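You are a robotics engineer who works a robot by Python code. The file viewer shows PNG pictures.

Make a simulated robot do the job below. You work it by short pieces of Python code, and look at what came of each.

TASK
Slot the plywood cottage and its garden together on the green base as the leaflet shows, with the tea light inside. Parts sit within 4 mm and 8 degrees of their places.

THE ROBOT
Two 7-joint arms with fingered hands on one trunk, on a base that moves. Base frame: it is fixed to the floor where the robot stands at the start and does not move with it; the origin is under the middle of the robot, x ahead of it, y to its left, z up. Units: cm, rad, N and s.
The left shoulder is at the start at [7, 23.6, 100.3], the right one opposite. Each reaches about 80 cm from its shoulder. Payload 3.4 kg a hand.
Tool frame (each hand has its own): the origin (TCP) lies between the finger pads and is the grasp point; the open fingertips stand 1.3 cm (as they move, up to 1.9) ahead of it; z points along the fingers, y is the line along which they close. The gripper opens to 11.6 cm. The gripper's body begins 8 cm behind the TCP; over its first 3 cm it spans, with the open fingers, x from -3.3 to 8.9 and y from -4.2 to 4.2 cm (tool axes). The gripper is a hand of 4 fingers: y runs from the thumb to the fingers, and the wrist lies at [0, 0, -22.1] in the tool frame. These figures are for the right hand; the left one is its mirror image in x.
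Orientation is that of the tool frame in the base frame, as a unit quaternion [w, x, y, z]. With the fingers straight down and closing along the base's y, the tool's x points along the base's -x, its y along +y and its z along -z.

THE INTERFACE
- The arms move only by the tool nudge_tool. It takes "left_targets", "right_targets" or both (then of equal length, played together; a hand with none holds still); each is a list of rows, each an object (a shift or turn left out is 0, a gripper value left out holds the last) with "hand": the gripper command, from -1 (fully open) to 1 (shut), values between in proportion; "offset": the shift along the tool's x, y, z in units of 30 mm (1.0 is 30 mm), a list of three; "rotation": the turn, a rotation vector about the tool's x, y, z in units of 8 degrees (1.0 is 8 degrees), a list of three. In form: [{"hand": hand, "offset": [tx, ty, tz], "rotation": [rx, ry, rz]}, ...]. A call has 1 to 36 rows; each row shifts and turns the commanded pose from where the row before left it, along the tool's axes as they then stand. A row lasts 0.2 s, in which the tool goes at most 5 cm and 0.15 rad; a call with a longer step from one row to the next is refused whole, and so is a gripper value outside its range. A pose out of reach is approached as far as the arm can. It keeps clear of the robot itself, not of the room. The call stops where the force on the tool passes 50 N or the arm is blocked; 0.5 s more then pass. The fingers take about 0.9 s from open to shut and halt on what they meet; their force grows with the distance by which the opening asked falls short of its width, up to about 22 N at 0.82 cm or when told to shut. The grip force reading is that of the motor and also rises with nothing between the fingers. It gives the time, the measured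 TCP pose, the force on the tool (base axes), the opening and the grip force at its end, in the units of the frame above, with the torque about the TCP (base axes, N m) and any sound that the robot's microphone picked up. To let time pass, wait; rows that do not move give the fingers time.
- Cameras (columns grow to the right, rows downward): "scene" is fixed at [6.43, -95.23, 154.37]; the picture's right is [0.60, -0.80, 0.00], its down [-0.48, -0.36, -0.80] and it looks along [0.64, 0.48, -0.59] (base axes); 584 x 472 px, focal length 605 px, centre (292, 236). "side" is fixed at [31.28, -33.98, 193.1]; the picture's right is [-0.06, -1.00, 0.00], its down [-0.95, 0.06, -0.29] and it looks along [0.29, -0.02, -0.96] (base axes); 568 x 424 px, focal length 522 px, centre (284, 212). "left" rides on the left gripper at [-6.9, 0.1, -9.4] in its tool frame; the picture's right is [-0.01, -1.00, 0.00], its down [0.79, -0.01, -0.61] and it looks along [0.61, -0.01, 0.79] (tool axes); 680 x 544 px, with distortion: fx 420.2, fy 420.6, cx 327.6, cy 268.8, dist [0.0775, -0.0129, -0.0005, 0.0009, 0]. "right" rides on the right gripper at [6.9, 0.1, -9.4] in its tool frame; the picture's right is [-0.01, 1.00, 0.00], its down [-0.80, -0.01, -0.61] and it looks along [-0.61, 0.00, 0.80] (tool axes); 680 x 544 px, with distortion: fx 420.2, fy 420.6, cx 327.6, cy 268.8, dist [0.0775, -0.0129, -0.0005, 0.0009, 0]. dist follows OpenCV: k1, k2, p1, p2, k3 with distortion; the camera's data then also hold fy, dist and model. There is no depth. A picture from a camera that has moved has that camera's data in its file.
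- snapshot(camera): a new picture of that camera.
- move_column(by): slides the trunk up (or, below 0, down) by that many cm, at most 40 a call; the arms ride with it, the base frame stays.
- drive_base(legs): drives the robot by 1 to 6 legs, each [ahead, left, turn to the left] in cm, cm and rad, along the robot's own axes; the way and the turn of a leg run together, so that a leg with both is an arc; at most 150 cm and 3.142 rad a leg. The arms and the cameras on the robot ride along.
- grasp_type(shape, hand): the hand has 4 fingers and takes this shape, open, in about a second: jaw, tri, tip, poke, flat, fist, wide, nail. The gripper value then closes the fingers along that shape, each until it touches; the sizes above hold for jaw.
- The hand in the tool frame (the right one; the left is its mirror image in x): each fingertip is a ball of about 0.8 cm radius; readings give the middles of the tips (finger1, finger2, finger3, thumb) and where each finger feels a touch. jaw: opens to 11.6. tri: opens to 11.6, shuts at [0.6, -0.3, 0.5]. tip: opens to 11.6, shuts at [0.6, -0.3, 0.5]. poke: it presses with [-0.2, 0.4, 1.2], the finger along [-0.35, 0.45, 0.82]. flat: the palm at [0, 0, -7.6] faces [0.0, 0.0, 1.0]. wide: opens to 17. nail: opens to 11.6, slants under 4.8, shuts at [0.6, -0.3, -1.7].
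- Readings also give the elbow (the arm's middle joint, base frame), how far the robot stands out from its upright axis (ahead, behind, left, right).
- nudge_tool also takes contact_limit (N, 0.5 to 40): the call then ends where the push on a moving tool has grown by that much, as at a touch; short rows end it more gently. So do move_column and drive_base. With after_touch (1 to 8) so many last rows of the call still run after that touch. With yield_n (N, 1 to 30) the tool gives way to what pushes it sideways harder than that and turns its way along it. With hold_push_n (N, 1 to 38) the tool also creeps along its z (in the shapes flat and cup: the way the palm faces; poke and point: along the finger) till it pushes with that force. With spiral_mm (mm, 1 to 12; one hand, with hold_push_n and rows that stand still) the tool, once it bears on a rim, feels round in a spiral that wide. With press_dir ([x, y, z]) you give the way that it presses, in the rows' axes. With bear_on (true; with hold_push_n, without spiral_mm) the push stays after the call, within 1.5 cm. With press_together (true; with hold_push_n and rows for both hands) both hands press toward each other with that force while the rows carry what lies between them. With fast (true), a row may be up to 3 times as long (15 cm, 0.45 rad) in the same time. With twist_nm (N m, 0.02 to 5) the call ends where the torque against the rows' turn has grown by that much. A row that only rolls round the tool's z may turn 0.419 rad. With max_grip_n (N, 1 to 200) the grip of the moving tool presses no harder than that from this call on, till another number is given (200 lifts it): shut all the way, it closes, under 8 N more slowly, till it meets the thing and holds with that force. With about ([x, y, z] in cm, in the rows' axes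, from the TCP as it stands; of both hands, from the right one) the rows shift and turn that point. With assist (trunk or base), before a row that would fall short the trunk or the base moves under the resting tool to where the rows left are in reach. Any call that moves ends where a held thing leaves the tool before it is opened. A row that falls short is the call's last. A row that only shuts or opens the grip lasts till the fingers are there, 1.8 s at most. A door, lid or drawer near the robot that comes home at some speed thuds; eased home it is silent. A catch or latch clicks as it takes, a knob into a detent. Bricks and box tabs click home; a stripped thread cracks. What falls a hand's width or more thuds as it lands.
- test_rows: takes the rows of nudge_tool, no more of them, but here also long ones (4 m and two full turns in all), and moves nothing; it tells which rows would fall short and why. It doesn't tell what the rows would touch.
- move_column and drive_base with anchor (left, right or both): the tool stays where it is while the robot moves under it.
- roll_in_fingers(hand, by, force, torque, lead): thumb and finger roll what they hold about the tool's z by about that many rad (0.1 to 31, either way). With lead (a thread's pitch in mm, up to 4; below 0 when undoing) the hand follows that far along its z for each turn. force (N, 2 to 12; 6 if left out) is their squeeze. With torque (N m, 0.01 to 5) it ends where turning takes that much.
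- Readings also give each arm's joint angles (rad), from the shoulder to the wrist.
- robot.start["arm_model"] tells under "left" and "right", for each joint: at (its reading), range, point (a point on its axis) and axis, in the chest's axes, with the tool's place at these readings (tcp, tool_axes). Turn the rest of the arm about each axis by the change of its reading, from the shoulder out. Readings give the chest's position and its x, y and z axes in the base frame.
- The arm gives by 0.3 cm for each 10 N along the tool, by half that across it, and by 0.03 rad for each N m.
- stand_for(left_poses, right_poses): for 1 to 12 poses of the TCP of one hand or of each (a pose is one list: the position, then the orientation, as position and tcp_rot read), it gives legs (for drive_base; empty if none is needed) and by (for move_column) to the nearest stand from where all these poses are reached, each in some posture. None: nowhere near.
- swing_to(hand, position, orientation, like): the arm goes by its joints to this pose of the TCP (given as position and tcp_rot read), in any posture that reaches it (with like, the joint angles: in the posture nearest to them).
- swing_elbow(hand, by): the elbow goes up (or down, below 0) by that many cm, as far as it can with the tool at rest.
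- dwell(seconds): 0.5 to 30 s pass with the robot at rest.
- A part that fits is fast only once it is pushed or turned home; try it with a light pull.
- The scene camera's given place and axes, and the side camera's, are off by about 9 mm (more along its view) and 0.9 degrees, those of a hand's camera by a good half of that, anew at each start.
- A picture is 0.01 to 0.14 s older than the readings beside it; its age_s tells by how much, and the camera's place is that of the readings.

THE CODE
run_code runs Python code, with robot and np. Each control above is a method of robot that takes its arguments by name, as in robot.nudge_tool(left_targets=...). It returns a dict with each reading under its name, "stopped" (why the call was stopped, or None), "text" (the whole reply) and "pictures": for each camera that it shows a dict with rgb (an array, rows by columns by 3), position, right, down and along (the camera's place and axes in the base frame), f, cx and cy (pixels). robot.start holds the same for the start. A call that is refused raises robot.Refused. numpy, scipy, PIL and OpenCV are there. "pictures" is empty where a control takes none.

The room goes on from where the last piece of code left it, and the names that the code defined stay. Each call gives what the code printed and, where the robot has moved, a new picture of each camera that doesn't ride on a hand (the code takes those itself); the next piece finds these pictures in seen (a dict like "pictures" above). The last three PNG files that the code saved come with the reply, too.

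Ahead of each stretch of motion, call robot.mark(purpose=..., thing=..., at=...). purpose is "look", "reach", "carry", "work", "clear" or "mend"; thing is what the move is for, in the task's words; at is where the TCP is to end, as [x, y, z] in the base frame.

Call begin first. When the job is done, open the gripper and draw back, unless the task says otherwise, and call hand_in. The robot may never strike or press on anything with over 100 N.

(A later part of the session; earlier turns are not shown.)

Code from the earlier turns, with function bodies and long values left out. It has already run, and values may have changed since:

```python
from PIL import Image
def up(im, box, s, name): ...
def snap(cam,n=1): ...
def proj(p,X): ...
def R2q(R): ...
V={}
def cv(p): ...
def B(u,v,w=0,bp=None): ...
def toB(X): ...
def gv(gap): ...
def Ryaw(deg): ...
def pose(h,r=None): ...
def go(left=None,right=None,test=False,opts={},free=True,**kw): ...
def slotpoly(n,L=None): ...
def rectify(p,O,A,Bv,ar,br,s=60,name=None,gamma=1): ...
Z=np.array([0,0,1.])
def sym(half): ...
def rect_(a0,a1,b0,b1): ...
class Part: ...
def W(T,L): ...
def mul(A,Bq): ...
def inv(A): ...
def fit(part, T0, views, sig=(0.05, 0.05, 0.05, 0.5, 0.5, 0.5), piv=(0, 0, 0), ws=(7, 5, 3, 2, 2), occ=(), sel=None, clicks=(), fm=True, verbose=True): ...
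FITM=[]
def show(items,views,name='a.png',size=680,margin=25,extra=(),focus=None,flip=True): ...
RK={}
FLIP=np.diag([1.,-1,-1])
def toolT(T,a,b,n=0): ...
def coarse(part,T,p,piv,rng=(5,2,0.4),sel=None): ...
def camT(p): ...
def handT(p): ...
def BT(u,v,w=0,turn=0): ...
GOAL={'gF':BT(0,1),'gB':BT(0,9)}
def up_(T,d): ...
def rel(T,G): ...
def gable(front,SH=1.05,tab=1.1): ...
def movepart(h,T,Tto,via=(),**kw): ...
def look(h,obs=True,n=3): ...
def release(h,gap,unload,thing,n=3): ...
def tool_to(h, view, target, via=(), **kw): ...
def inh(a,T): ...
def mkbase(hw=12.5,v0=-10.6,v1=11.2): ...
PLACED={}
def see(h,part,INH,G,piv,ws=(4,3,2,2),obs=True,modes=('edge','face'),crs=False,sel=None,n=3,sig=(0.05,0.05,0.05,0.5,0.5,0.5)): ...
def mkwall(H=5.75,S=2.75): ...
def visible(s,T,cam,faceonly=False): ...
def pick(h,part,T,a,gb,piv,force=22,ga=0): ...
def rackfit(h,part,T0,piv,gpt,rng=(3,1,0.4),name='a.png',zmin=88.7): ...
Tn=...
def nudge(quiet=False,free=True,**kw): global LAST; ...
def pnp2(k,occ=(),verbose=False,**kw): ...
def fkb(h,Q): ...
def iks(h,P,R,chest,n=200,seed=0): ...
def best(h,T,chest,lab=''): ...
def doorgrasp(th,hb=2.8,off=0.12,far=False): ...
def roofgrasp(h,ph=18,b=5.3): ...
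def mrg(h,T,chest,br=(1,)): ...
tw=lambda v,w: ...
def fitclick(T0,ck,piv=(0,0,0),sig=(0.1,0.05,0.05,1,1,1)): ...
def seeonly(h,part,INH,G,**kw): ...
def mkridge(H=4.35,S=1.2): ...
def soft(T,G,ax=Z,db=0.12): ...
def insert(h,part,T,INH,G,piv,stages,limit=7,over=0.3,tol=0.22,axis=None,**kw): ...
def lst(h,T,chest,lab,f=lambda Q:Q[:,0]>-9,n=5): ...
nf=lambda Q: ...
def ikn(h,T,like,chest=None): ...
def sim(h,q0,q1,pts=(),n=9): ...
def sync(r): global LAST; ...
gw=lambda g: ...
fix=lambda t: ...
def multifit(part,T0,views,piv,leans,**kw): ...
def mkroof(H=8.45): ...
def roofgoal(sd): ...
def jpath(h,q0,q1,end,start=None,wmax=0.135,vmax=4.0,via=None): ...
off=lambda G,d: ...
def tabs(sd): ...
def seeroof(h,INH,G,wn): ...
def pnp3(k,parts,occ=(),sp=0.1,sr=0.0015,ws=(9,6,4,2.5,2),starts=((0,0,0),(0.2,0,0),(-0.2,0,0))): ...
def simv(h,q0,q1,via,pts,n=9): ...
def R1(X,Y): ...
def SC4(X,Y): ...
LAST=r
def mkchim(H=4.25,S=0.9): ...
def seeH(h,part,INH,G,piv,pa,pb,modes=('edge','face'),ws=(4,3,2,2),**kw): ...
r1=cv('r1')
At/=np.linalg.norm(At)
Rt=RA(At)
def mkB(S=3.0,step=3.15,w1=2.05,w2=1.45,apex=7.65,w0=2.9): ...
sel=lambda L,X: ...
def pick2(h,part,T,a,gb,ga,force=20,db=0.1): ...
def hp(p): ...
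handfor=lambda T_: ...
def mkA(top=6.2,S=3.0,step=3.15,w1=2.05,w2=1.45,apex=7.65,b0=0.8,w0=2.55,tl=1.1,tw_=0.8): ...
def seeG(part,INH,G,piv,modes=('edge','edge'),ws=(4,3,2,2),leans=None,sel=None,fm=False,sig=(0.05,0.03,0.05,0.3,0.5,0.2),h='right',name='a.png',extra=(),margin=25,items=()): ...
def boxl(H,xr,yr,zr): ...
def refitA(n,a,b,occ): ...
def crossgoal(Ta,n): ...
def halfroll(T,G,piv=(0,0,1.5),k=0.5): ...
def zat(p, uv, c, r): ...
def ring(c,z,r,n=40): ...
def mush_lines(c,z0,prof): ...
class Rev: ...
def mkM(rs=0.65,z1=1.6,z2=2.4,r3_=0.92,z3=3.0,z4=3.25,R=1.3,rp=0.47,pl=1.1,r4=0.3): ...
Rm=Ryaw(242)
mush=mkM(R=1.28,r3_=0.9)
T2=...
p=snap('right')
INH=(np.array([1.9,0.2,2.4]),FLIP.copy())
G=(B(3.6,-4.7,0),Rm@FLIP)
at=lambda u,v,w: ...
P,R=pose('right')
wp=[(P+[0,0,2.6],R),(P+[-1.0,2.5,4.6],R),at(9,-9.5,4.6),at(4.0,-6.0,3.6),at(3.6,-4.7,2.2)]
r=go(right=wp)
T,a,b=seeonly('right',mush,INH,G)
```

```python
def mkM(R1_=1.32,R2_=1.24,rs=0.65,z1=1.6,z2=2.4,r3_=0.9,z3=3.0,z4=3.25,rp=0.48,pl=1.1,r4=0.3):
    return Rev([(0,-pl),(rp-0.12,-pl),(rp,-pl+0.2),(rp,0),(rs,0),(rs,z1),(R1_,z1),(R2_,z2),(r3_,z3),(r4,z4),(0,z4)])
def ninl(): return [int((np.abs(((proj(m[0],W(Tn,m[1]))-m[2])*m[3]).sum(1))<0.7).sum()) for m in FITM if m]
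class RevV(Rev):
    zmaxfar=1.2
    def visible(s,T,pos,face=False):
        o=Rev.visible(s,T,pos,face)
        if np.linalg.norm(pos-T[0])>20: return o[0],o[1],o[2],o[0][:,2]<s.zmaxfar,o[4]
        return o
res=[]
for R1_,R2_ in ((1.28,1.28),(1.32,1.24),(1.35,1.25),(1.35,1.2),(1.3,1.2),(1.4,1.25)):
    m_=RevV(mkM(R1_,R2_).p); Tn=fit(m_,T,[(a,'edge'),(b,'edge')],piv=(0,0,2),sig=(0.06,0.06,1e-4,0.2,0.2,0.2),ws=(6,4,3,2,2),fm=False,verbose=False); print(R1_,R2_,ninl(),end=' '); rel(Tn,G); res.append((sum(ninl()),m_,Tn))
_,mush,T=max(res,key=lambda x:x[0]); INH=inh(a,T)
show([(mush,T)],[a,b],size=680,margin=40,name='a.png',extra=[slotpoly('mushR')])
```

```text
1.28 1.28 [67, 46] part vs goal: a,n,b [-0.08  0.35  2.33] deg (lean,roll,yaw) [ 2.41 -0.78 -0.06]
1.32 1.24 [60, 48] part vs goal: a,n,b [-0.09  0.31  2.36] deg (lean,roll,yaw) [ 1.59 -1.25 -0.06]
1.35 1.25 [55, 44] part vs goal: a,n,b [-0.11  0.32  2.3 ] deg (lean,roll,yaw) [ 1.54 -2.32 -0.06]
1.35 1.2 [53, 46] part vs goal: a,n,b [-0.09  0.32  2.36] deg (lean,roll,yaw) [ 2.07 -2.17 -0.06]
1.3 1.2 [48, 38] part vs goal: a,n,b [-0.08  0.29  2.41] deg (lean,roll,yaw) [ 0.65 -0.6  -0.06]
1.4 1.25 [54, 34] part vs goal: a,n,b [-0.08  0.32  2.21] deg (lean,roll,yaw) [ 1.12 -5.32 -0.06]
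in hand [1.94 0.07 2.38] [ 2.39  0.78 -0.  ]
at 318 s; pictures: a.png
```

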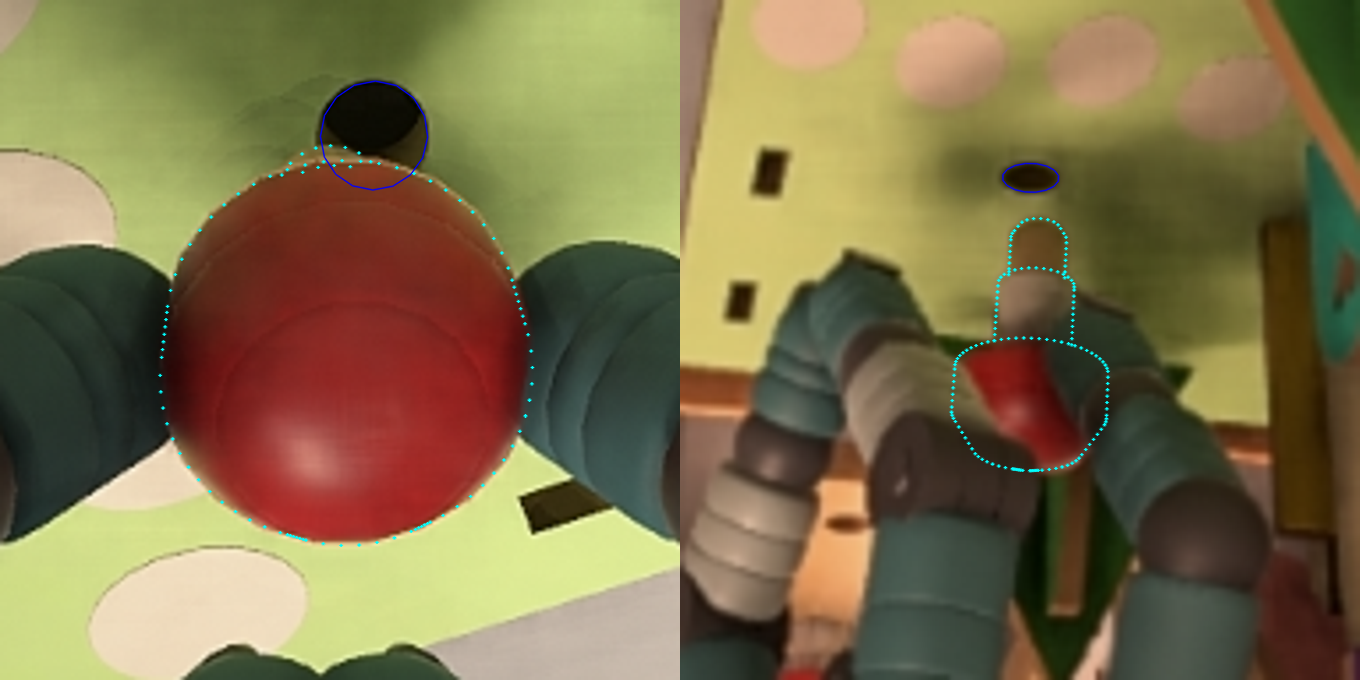

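```python
G2=soft(T,G,db=0.08)
r=movepart('right',T,up_(G2,1.4),via=[up_(G2,1.8)],v=2.5,acc=1,blend=0.1,opts=dict(contact_limit=3))
sigM=(0.02,0.02,1e-4,0.1,0.1,0.1)
T,INH,a,b,D=seeG(mush,INH,G,(0,0,2),sig=sigM,extra=[slotpoly('mushR')],margin=40)
```

```text
t=318.6 right P=[56.86, -40.76, 91.58] F=[0.4, 0.6, -0.3] gap=1.42 gf=12.3 err=[ 0.06  0.04 -0.03] J=[ 1.3  0.6 -1.5  2.  -1.8  1.6  0.4]
fit d deg [ 0.77 -0.2   0.  ] cm [-0.01 -0.01 -0.02] sd [0.26 0.19 0.01] [0.01 0.   0.01]  [77/100 in<0.7px] [41/61 in<0.7px]
part vs goal: a,n,b [ 0.09 -0.02  1.35] deg (lean,roll,yaw) [ 0.93 -0.16 -0.2 ]
in hand [1.94 0.05 2.4 ] [ 3.17  0.98 -0.  ]
at 319 s; pictures: scene, side, a.png
```

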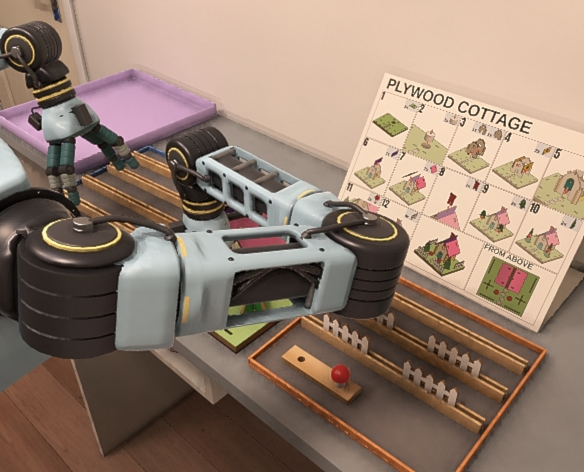

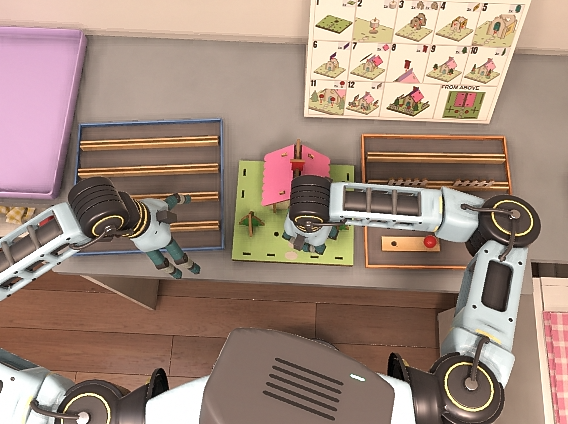

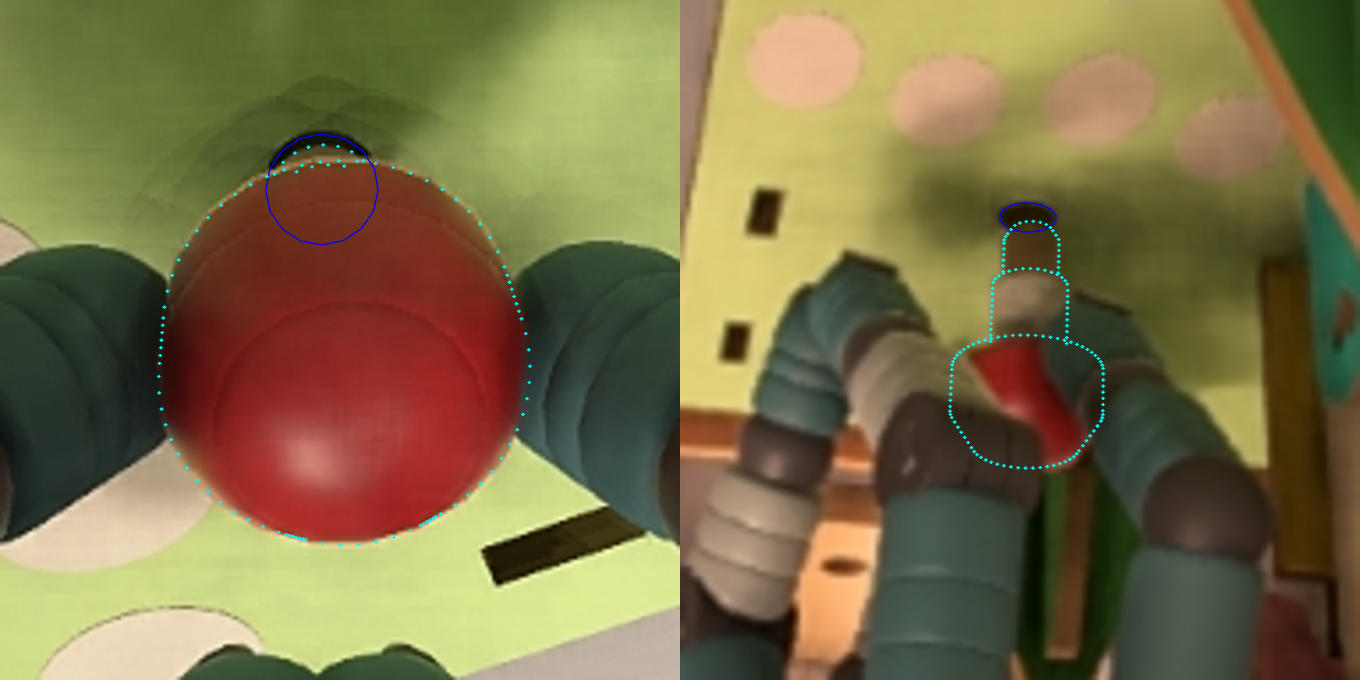

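```python
G2=soft(T,G,db=0.08); G2=(G2[0],T[1])
r=movepart('right',T,up_(G2,-0.3),via=[up_(G2,1.15)],v=1.5,acc=1,blend=0.1,opts=dict(contact_limit=4))
T,INH,a,b,D=seeG(mush,INH,G,(0,0,2),sig=sigM,extra=[slotpoly('mushR')],margin=40)
```

```text
t=320.7 right P=[56.89, -40.72, 90.18] F=[-1.1, 0.1, 2.2] gap=1.38 gf=11.5 err=[ 0.08 -0.04  0.31] J=[ 1.3  0.6 -1.5  2.  -1.8  1.6  0.3]
STOPPED stopped in row 6 (right hand): the force on the tool changed by as much as was asked; the commanded pose now lies on the row's line, as far along as the tool got
fit d deg [-1.26 -0.28 -0.  ] cm [0.04 0.09 0.07] sd [0.72 0.74 0.01] [0.01 0.   0.02]  [68/87 in<0.7px] [3/18 in<0.7px]
part vs goal: a,n,b [0.15 0.03 0.07] deg (lean,roll,yaw) [-0.39 -0.5  -0.14]
in hand [1.99 0.   2.32] [1.91 1.25 0.02]
at 321 s; pictures: scene, side, a.png
```

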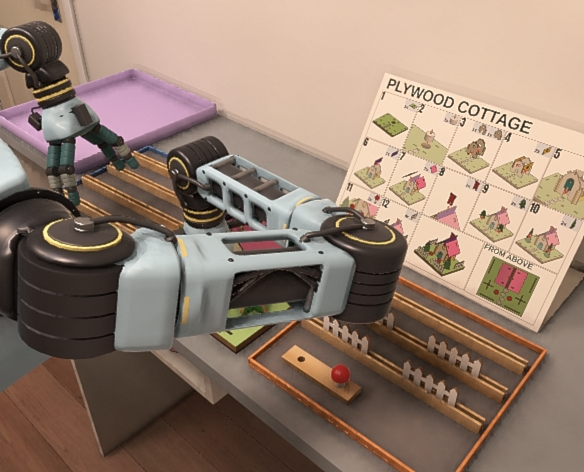

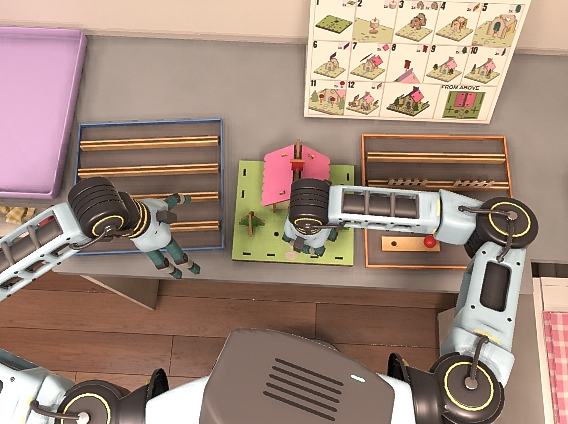

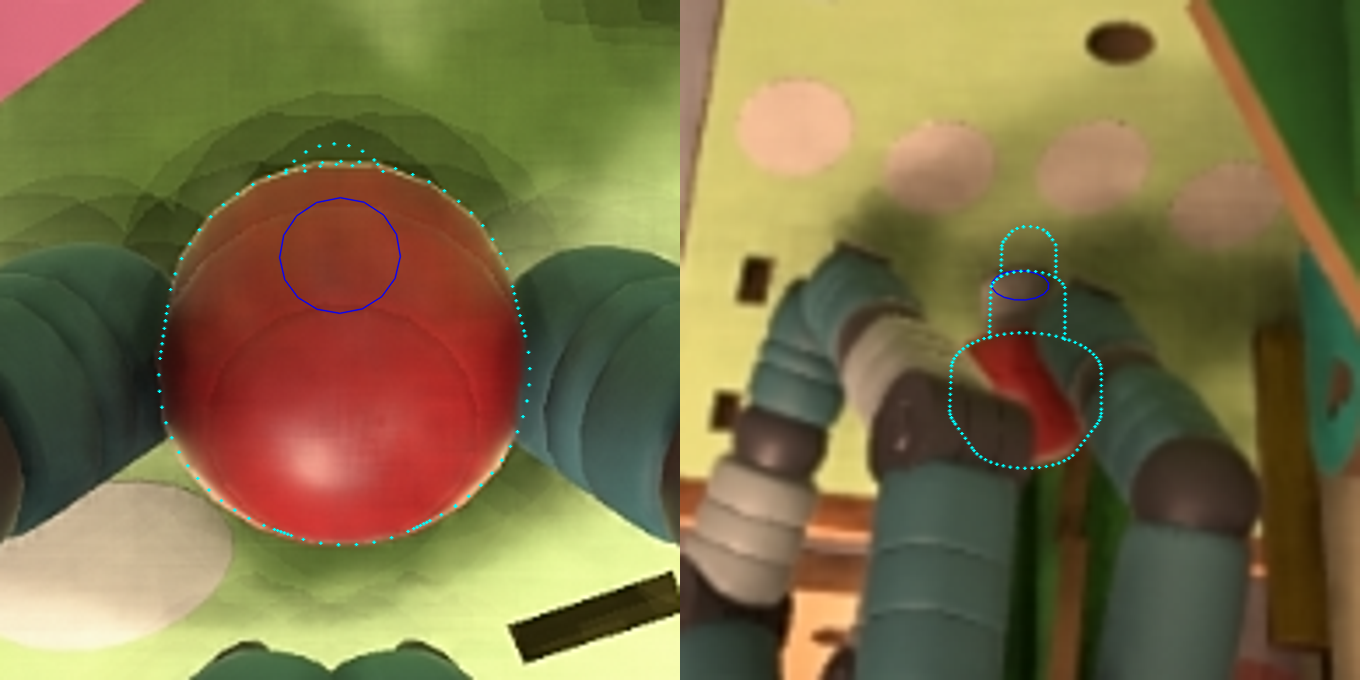

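```python
PLACED['mR']=(mush,G)
release('right',3.9,0.05,"first mushroom",n=3)
P,R=pose('right'); Rm=Ryaw(286); Tm=(np.r_[RK['m2'][0][:2]+[0.08,0.15],87.55],Rm@FLIP); Tg=toolT(Tm,-1.9,2.42)
wp=[(P+[0,0,3.6],R),(B(5,-10.5,7.2),R,gv(4.6)),(B(16,-12.5,7.4),Ryaw(265)),(Tg[0]+[0,0.8,4.8],Rm),(Tg[0]+[0,0,3.3],Rm)]
go(right=wp,test=True)
```

```text
11 every row is in reach
right fingertips at the last pose, as now bent (base frame): [[56.0, -68.3, 92.8], [52.4, -69.4, 92.7], [50.9, -64.1, 92.7], [54.5, -63.1, 92.7]]
at 322 s; pictures: scene, side
```

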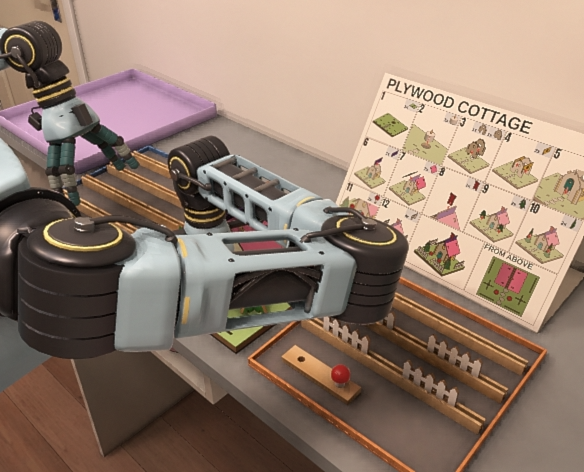

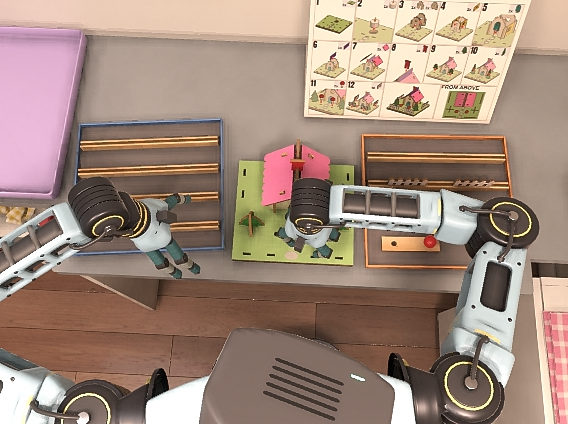

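```python
wp=[(P+[0,0,3.8],R),(B(5,-9.6,7.6),R,gv(4.6)),(B(16,-9.8,7.8),Ryaw(265)),(Tg[0]+[0,0.8,4.8],Rm),(Tg[0]+[0,0,3.3],Rm)]
robot.mark(purpose="reach",thing="second mushroom",at=list(Tg[0]))
r=go(right=wp)
V['ob']=snap('left',4); b=pnp2('ob',[]); V['side3']=snap('side',3); d3=cv('side3')
m_=Rev(mush.p); Tt=fit(m_,G,[(b,'edge'),(d3,'edge')],piv=(0,0,0),sig=(0.03,0.03,1e-4,0.03,0.03,0.2),ws=(3,2),fm=False,sel=lambda L,X:L[:,2]>0.1); rel(Tt,G)
show([(m_,G)],[b,d3],size=500,margin=20,name='a.png')
V['g']=snap('right',3); a=cv('g')
T1=fit(mush,Tm,[(a,'edge')],piv=(0,0,2),sig=(0.005,0.005,1e-4,0.3,0.3,0.02),ws=(12,9,6,4,3,2),fm=True,sel=lambda L,X:L[:,2]>=0); print(T1[0])
show([(mush,T1)],[a],size=560,margin=60,name='b.png')
```

```text
t=325.2 right P=[53.39, -66.26, 93.26] F=[0.0, 0.7, 0.1] gap=4.64 gf=0.1 err=[-0.17 -0.    0.04] J=[ 1.2  1.6 -1.4  2.3 -1.7  1.4 -1.1]
fit d deg [-0.03  0.05  0.  ] cm [-0.   -0.01  0.01] sd [0.88 0.8  0.01] [0.02 0.03 0.03]  [81/99 in<0.7px] [64/64 in<0.7px]
part vs goal: a,n,b [-0.   -0.01  0.01] deg (lean,roll,yaw) [-0.03  0.05  0.  ]
fit d deg [-0.08  0.04  0.  ] cm [-0.12 -0.04 -0.01] sd [0.27 0.28 0.01] [0.01 0.   0.02]  [64/78 in<0.7px]
[ 55.19 -65.79  87.54]
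at 325 s; pictures: scene, side, a.png, b.png
```

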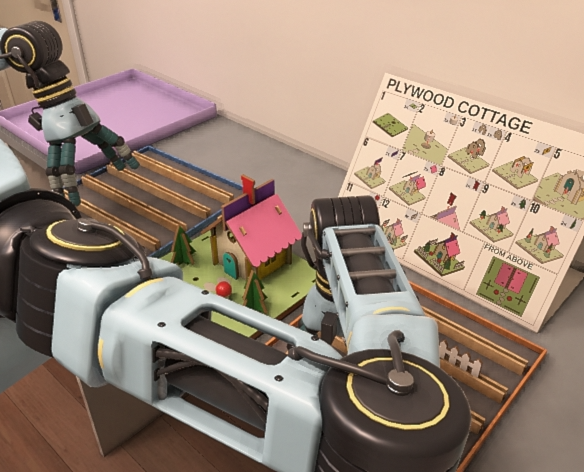

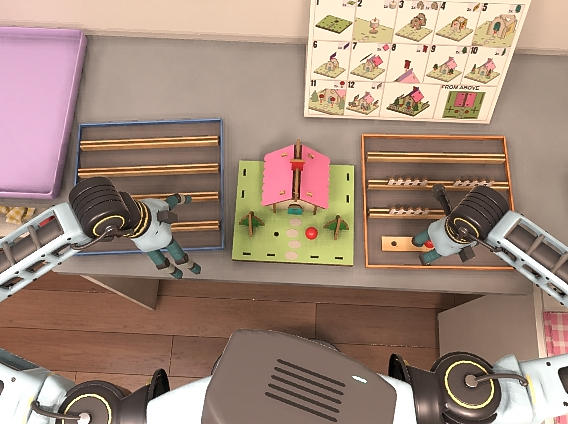

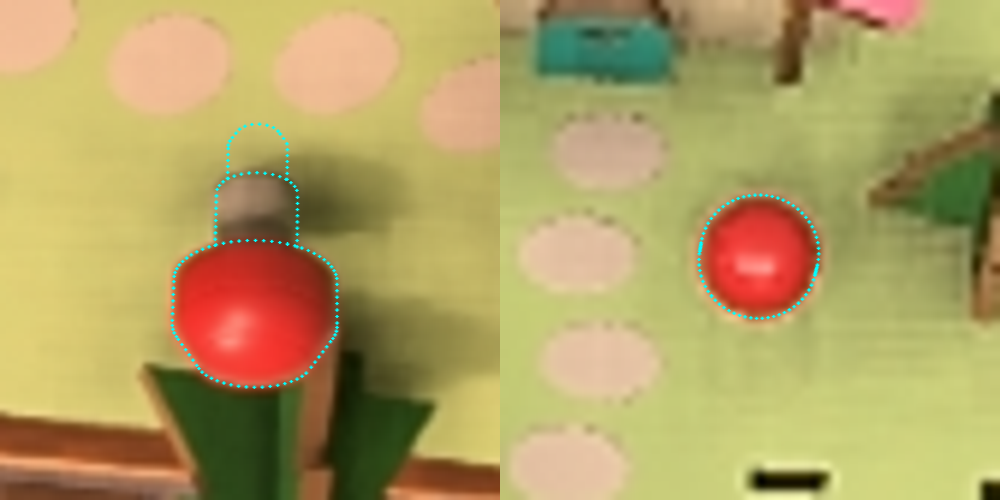

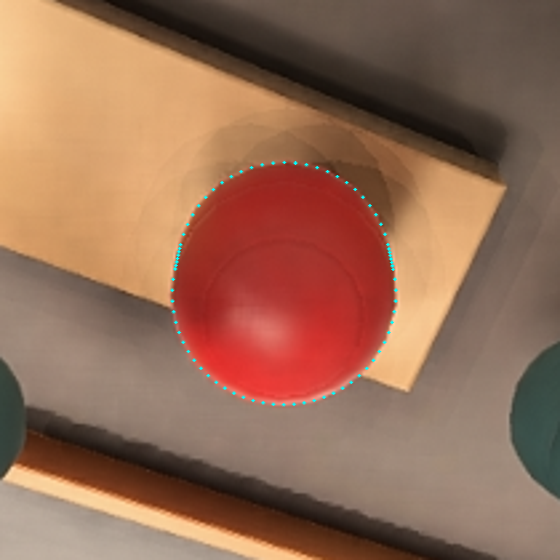

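```python
T1=(np.r_[T1[0][:2],87.5],Rm@FLIP)
a_=pick2('right',mush,T1,a,2.35,-1.9)
T2=fit(mush,T1,[(a_,'edge')],piv=(0,0,2),sig=(0.005,0.005,1e-4,0.3,0.3,0.1),ws=(9,6,4,3,2),fm=True,sel=lambda L,X:L[:,2]>=0)
print(T2[0],'cap middle in tool',mul(inv(handT(a_)),(W(T2,(0,0,2.0)),T2[1]))[0],LAST['right_fingertips'])
show([(mush,T2)],[a_],size=560,margin=90,name='b.png')
```

```text
t=327.8 right P=[53.4, -66.49, 89.75] F=[-0.4, 0.0, -0.7] gap=4.64 gf=0.1 err=[-0.1  -0.15 -0.04] J=[ 1.2  1.6 -1.5  2.3 -1.8  1.3 -1.1]
grasp point in tool [-0.06 -0.1  -0.06]
fit d deg [ 0.1  -0.16 -0.  ] cm [ 0.05 -0.01 -0.03] sd [0.27 0.28 0.01] [0.01 0.   0.02]  [77/90 in<0.7px]
[ 55.25 -65.78  87.47] cap middle in tool [ 1.89 -0.08  0.32] [[1.95, 3.15, 0.37], [-1.88, 3.15, 0.53], [-1.82, -3.01, 0.56], [1.88, -3.07, 0.49]]
at 328 s; pictures: scene, side, b.png
```

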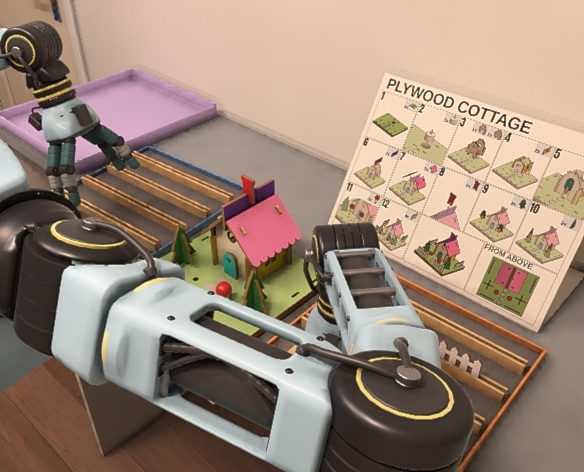

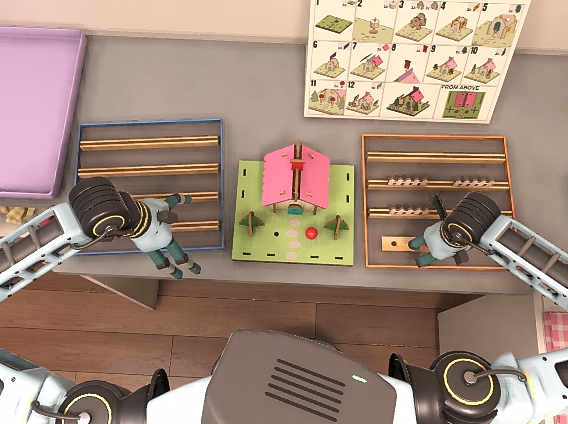

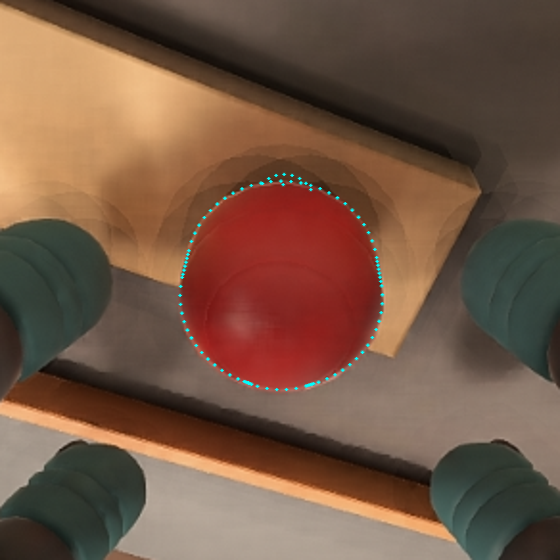

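```python
r=nudge(right_targets=[{'hand':1.0},{'hand':1.0},{'hand':1.0},{'hand':1.0}],max_grip_n=12); print(r['right_fingertips'],r.get('right_touch'))
if r['right_gripper_force']<9: r=nudge(right_targets=[{'hand':1.0}],max_grip_n=12); print(r['right_fingertips'],r.get('right_touch'))
assert r['right_gripper_force']>9 and r['right_touch'][0] is not None and r['right_touch'][3] is not None
INH=(np.array([1.9,0.0,2.33]),FLIP.copy())
G=(B(-3.6,-4.7,0),Rm@FLIP); GOAL['mL']=G
at=lambda u,v,w:handfor((B(u,v,w),G[1]))
P,R=pose('right'); wp=[(P+[0,0,2.6],R),(P+[-0.5,3,5.0],R),at(9,-9.0,5.2),at(1,-8.3,5.0),at(-3.3,-5.5,3.7),at(-3.6,-4.7,2.2)]
robot.mark(purpose="carry",thing="second mushroom",at=list(handfor(G)[0]))
r=go(right=wp)
T,INH,a,b,D=seeG(mush,INH,G,(0,0,2),sig=(0.06,0.06,1e-4,0.2,0.2,0.15),ws=(9,6,4,3,2,2),extra=[slotpoly('mushL')],margin=40)
```

```text
t=330.1 right P=[53.47, -66.37, 89.78] F=[0.1, 0.2, -0.4] gap=1.27 gf=11.5 err=[-0.05 -0.03 -0.02] J=[ 1.2  1.6 -1.5  2.3 -1.8  1.3 -1.1]
[[1.88, 1.91, 0.39], [-1.85, 0.41, 0.51], [-1.88, -0.7, 0.41], [1.93, -1.8, 0.38]] [[1.78, 1.36, 0.43], None, None, [1.76, -1.2, 0.46]]
t=333.8 right P=[57.38, -35.12, 92.38] F=[-0.1, 0.0, 0.0] gap=1.27 gf=12.0 err=[ 0.06  0.04 -0.05] J=[ 1.3  0.4 -1.5  1.9 -1.8  1.6 -0.4]
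fit d deg [ 0.62 -2.29  0.  ] cm [-0.14 -0.04  0.12] sd [0.22 0.17 0.01] [0.01 0.   0.01]  [92/105 in<0.7px] [31/61 in<0.7px]
part vs goal: a,n,b [-0.03  0.05  2.41] deg (lean,roll,yaw) [ 0.54 -2.15  0.15]
in hand [1.84 0.02 2.21] [ 0.62  2.29 -0.  ]
at 334 s; pictures: scene, side, a.png
```

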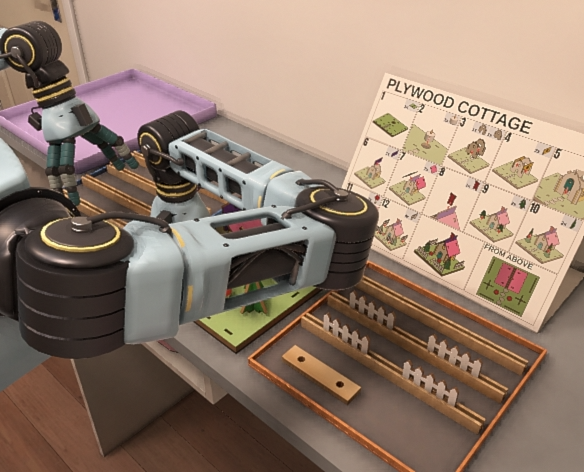

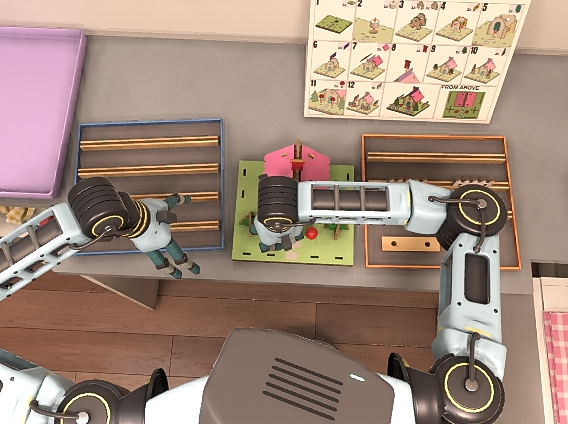

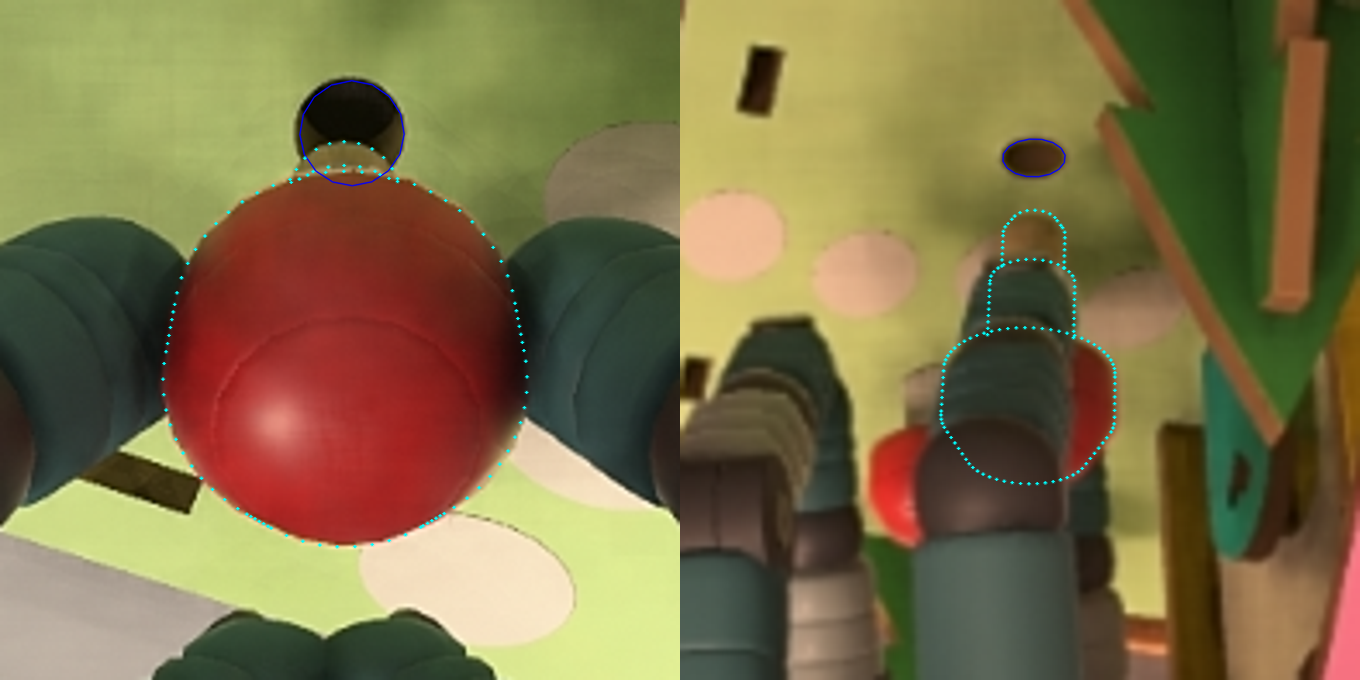

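```python
G2=soft(T,G,db=0.08)
r=movepart('right',T,up_(G2,1.35),via=[up_(G2,1.8)],v=2.5,acc=1,blend=0.1,opts=dict(contact_limit=3))
T,INH,a,b,D=seeG(mush,INH,G,(0,0,2),sig=sigM,extra=[slotpoly('mushL')],margin=40)
tip=mul(inv(G),(W(T,(0,0,-1.1)),T[1]))[0]; print('tip',tip)
if not r['stopped'] and np.hypot(tip[0],tip[1])<0.2:
    G2=soft(T,G,db=0.08); G2=(G2[0],T[1])
    r=movepart('right',T,up_(G2,-0.3),via=[up_(G2,1.15)],v=1.5,acc=1,blend=0.1,opts=dict(contact_limit=4))
    T,INH,a,b,D=seeG(mush,INH,G,(0,0,2),sig=sigM,extra=[slotpoly('mushL')],margin=40,name='b.png')
```

```text
t=334.7 right P=[57.52, -34.87, 91.46] F=[0.6, -1.0, -0.9] gap=1.27 gf=11.8 err=[0.06 0.16 0.09] J=[ 1.3  0.4 -1.5  1.9 -1.8  1.6 -0.4]
fit d deg [ 0.17 -0.08 -0.  ] cm [-0.01  0.   -0.02] sd [0.2  0.16 0.01] [0.01 0.   0.01]  [84/105 in<0.7px] [35/59 in<0.7px]
part vs goal: a,n,b [0.04 0.05 1.37] deg (lean,roll,yaw) [0.38 0.16 0.15]
in hand [1.83 0.01 2.23] [ 0.79  2.37 -0.  ]
tip [0.04 0.06 0.27]
t=336.6 right P=[57.56, -34.78, 90.08] F=[-0.2, 0.4, -0.2] gap=1.32 gf=12.1 err=[0.13 0.19 0.37] J=[ 1.3  0.4 -1.5  1.8 -1.8  1.6 -0.4]
STOPPED stopped in row 6 (right hand): the force on the tool changed by as much as was asked; the commanded pose now lies on the row's line, as far along as the tool got
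fit d deg [-0.82  1.57 -0.  ] cm [ 0.05 -0.03  0.14] sd [0.71 0.63 0.01] [0.01 0.   0.01]  [74/86 in<0.7px] [7/13 in<0.7px]
part vs goal: a,n,b [0.07 0.02 0.07] deg (lean,roll,yaw) [-0.43  1.67  0.18]
in hand [1.83 0.07 2.09] [-0.03  0.8   0.  ]
at 337 s; pictures: scene, side, a.png, b.png
```

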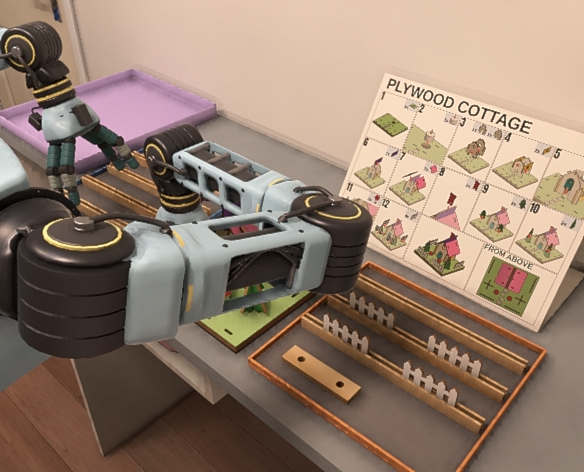

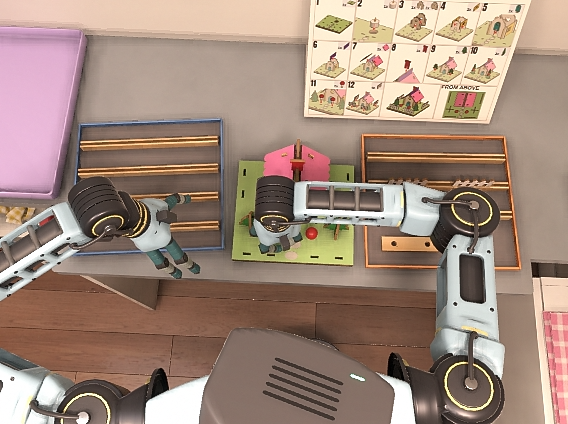

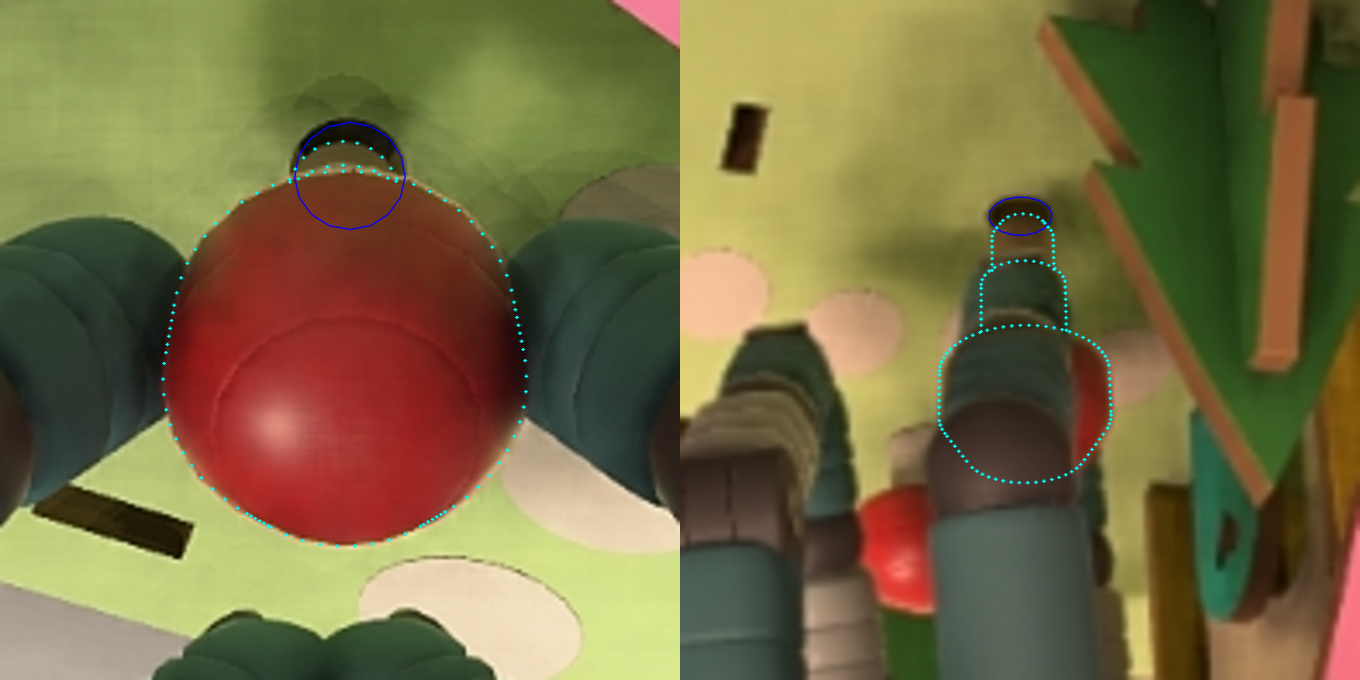

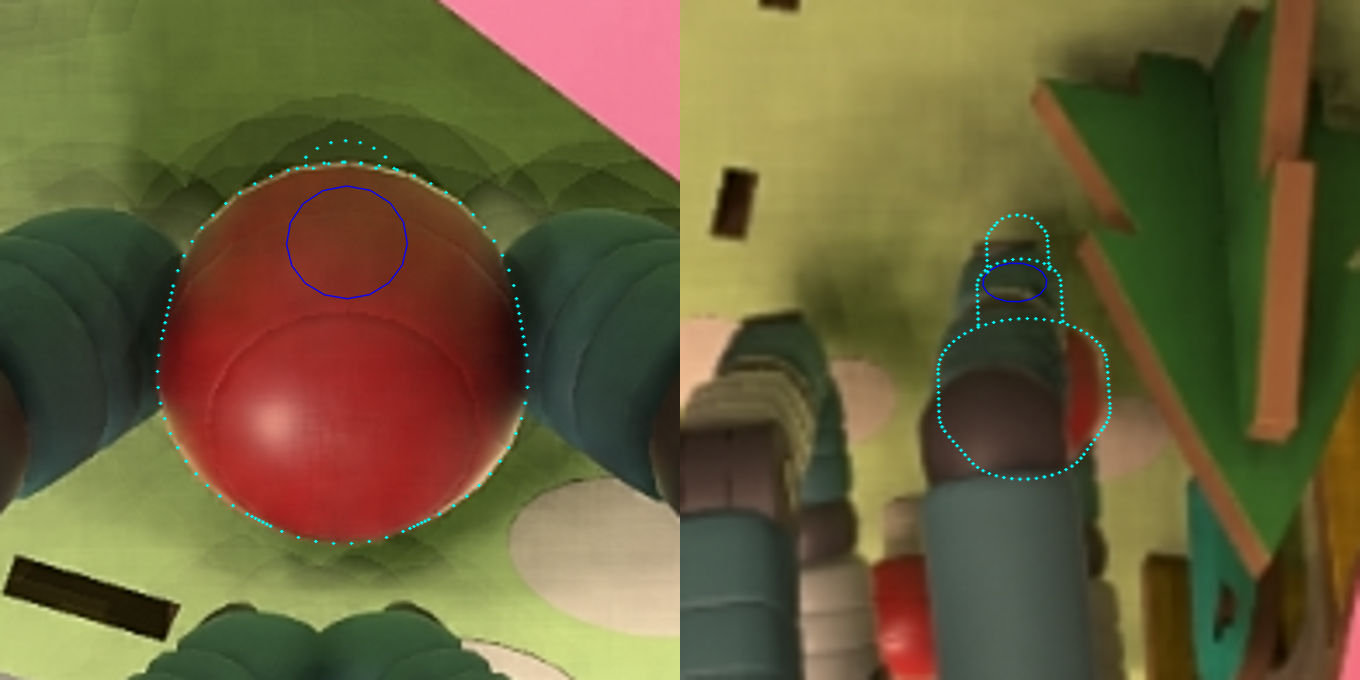

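```python
PLACED['mL']=(mush,G)
V['scene6']=snap('scene',8); s6=cv('scene6')
ims=[]
for x0 in (68.75,62.5):
    O=np.array([x0,-59.17,87.6])-0.25*Rt[:,1]
    ims+= [rectify(r1,O,At,Z,(-3,25),(0,5),52,None),rectify(s6,O,At,Z,(-3,25),(0,5),52,None)]
Image.fromarray(np.vstack(ims)).save('a.png')
r3=cv('r3'); up(r3['rgb'],(0,40,260,460),2.5,'b.png')
print([ (n,np.round(toB(slotpoly(n)[:4]).mean(0),2)) for n in ('ff1','ff2','ff3','ff4','sfL1','sfL2','sfR1','sfR2')])
```

```text
[('ff1', array([-9.5, -9.2,  0. ])), ('ff2', array([-4.5, -9.2,  0. ])), ('ff3', array([ 4.5, -9.2,  0. ])), ('ff4', array([ 9.5, -9.2,  0. ])), ('sfL1', array([-11.2,   3.8,   0. ])), ('sfL2', array([-11.2,   8.8,   0. ])), ('sfR1', array([11.2,  3.8,  0. ])), ('sfR2', array([11.2,  8.8,  0. ]))]
at 337 s; pictures: a.png, b.png
```

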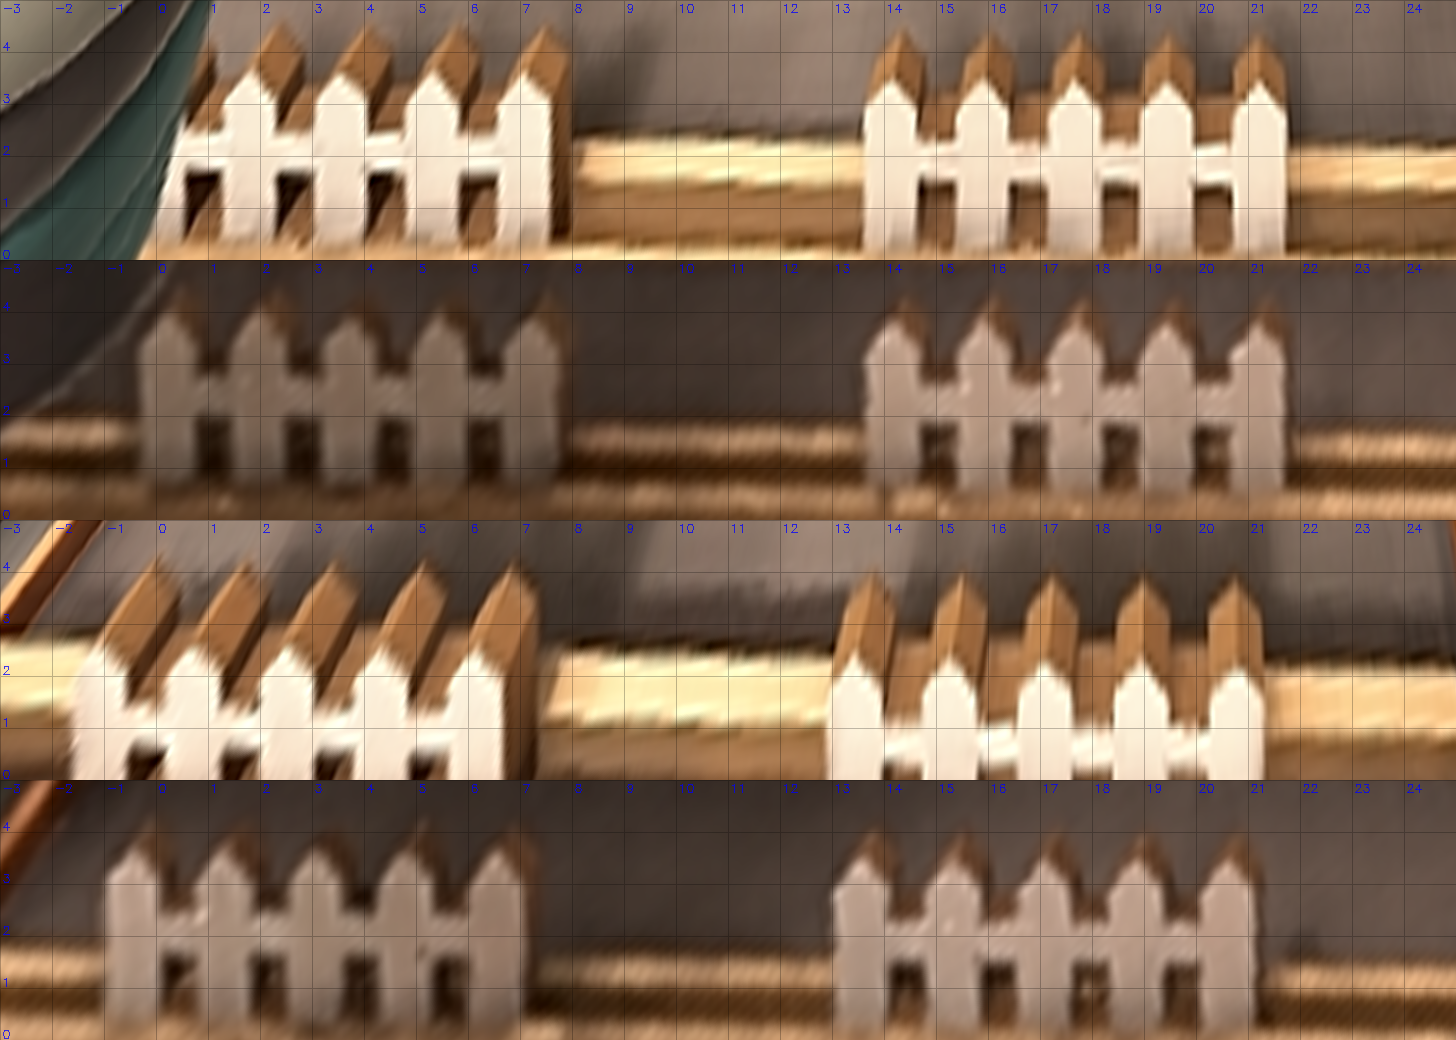

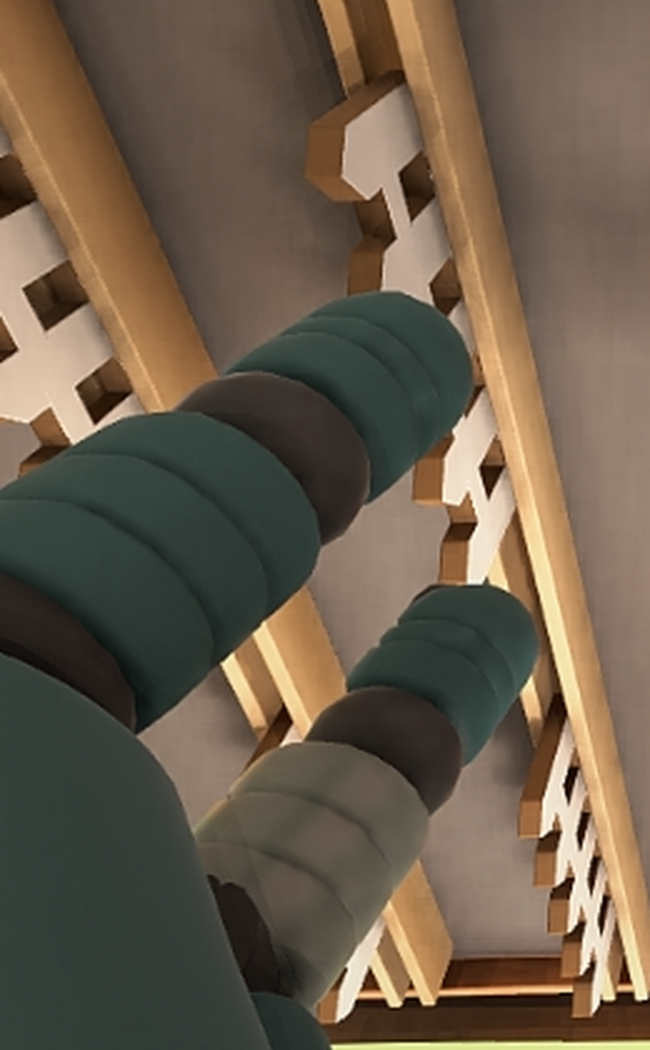

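```python
def mkF(H=3.9,hs=3.35,r0=2.0,r1_=2.7,lo=0.7,pw=0.5,sp=1.75,tl=1.1):
    Wd=2*sp+pw; half=[(0,0),(1.7,0),(1.7,-tl+0.25),(1.9,-tl),(3.1,-tl),(3.3,-tl+0.25),(3.3,0),(Wd,0),(Wd,hs),(2*sp,H),(2*sp-pw,hs),(2*sp-pw,r1_),(sp+pw,r1_),(sp+pw,hs),(sp,H),(sp-pw,hs),(sp-pw,r1_),(pw,r1_),(pw,hs),(0,H)]
    holes=[rect_(c-sp/2+pw,c+sp/2-pw,lo,r0) for c in (-1.5*sp,-0.5*sp,0.5*sp,1.5*sp)]
    return Part([sym(half)]+holes,t=0.5)
fen=mkF(); sel=lambda L,X:X[:,2]>88.9
for n,x0,aa in (('F1',68.75-0.12,3.6),('F2',68.75-0.12,17.6),('F3',62.5-0.35,3.1),('F4',62.5-0.35,17.05)):
    T0=(np.array([x0,-59.17,87.6])+At*aa,Rt)
    RK[n]=fit(fen,T0,[(r1,'face'),(s6,'face')],piv=(0,0,2.5),sig=(0.02,0.003,0.01,0.3,0.2,0.08),ws=(4,3,2),sel=sel,fm=True); print(n,RK[n][0],np.degrees(np.arcsin(RK[n][1][2,1])))
show([(fen,RK['F4'])],[r1,s6,r3],size=520,margin=10,name='a.png')
show([(fen,RK['F2'])],[r1,s6,r3],size=520,margin=10,name='b.png')
```

```text
fit d deg [-0.42 -0.01 -0.47] cm [ 0.2  -0.11  0.19] sd [0.6  0.17 0.23] [0.03 0.03 0.06]  [112/112 in<0.7px] [127/132 in<0.7px]
F1 [ 68.24 -62.95  87.79] -0.41600733682700525
fit d deg [-0.25  0.02 -0.24] cm [ 0.11 -0.14  0.09] sd [0.73 0.16 0.27] [0.01 0.03 0.05]  [130/130 in<0.7px] [125/130 in<0.7px]
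F2 [ 67.27 -76.83  87.69] -0.2513889905505899
fit d deg [-0.21  0.   -0.36] cm [ 0.21 -0.11  0.2 ] sd [0.42 0.17 0.14] [0.03 0.02 0.05]  [125/132 in<0.7px] [128/132 in<0.7px]
F3 [ 61.8  -62.47  87.8 ] -0.20546773991765413
fit d deg [-0.25  0.03 -0.28] cm [ 0.18 -0.17  0.13] sd [0.56 0.17 0.2 ] [0.01 0.02 0.05]  [126/130 in<0.7px] [130/130 in<0.7px]
F4 [ 60.8  -76.35  87.73] -0.2510363365130659
at 337 s; pictures: a.png, b.png
```

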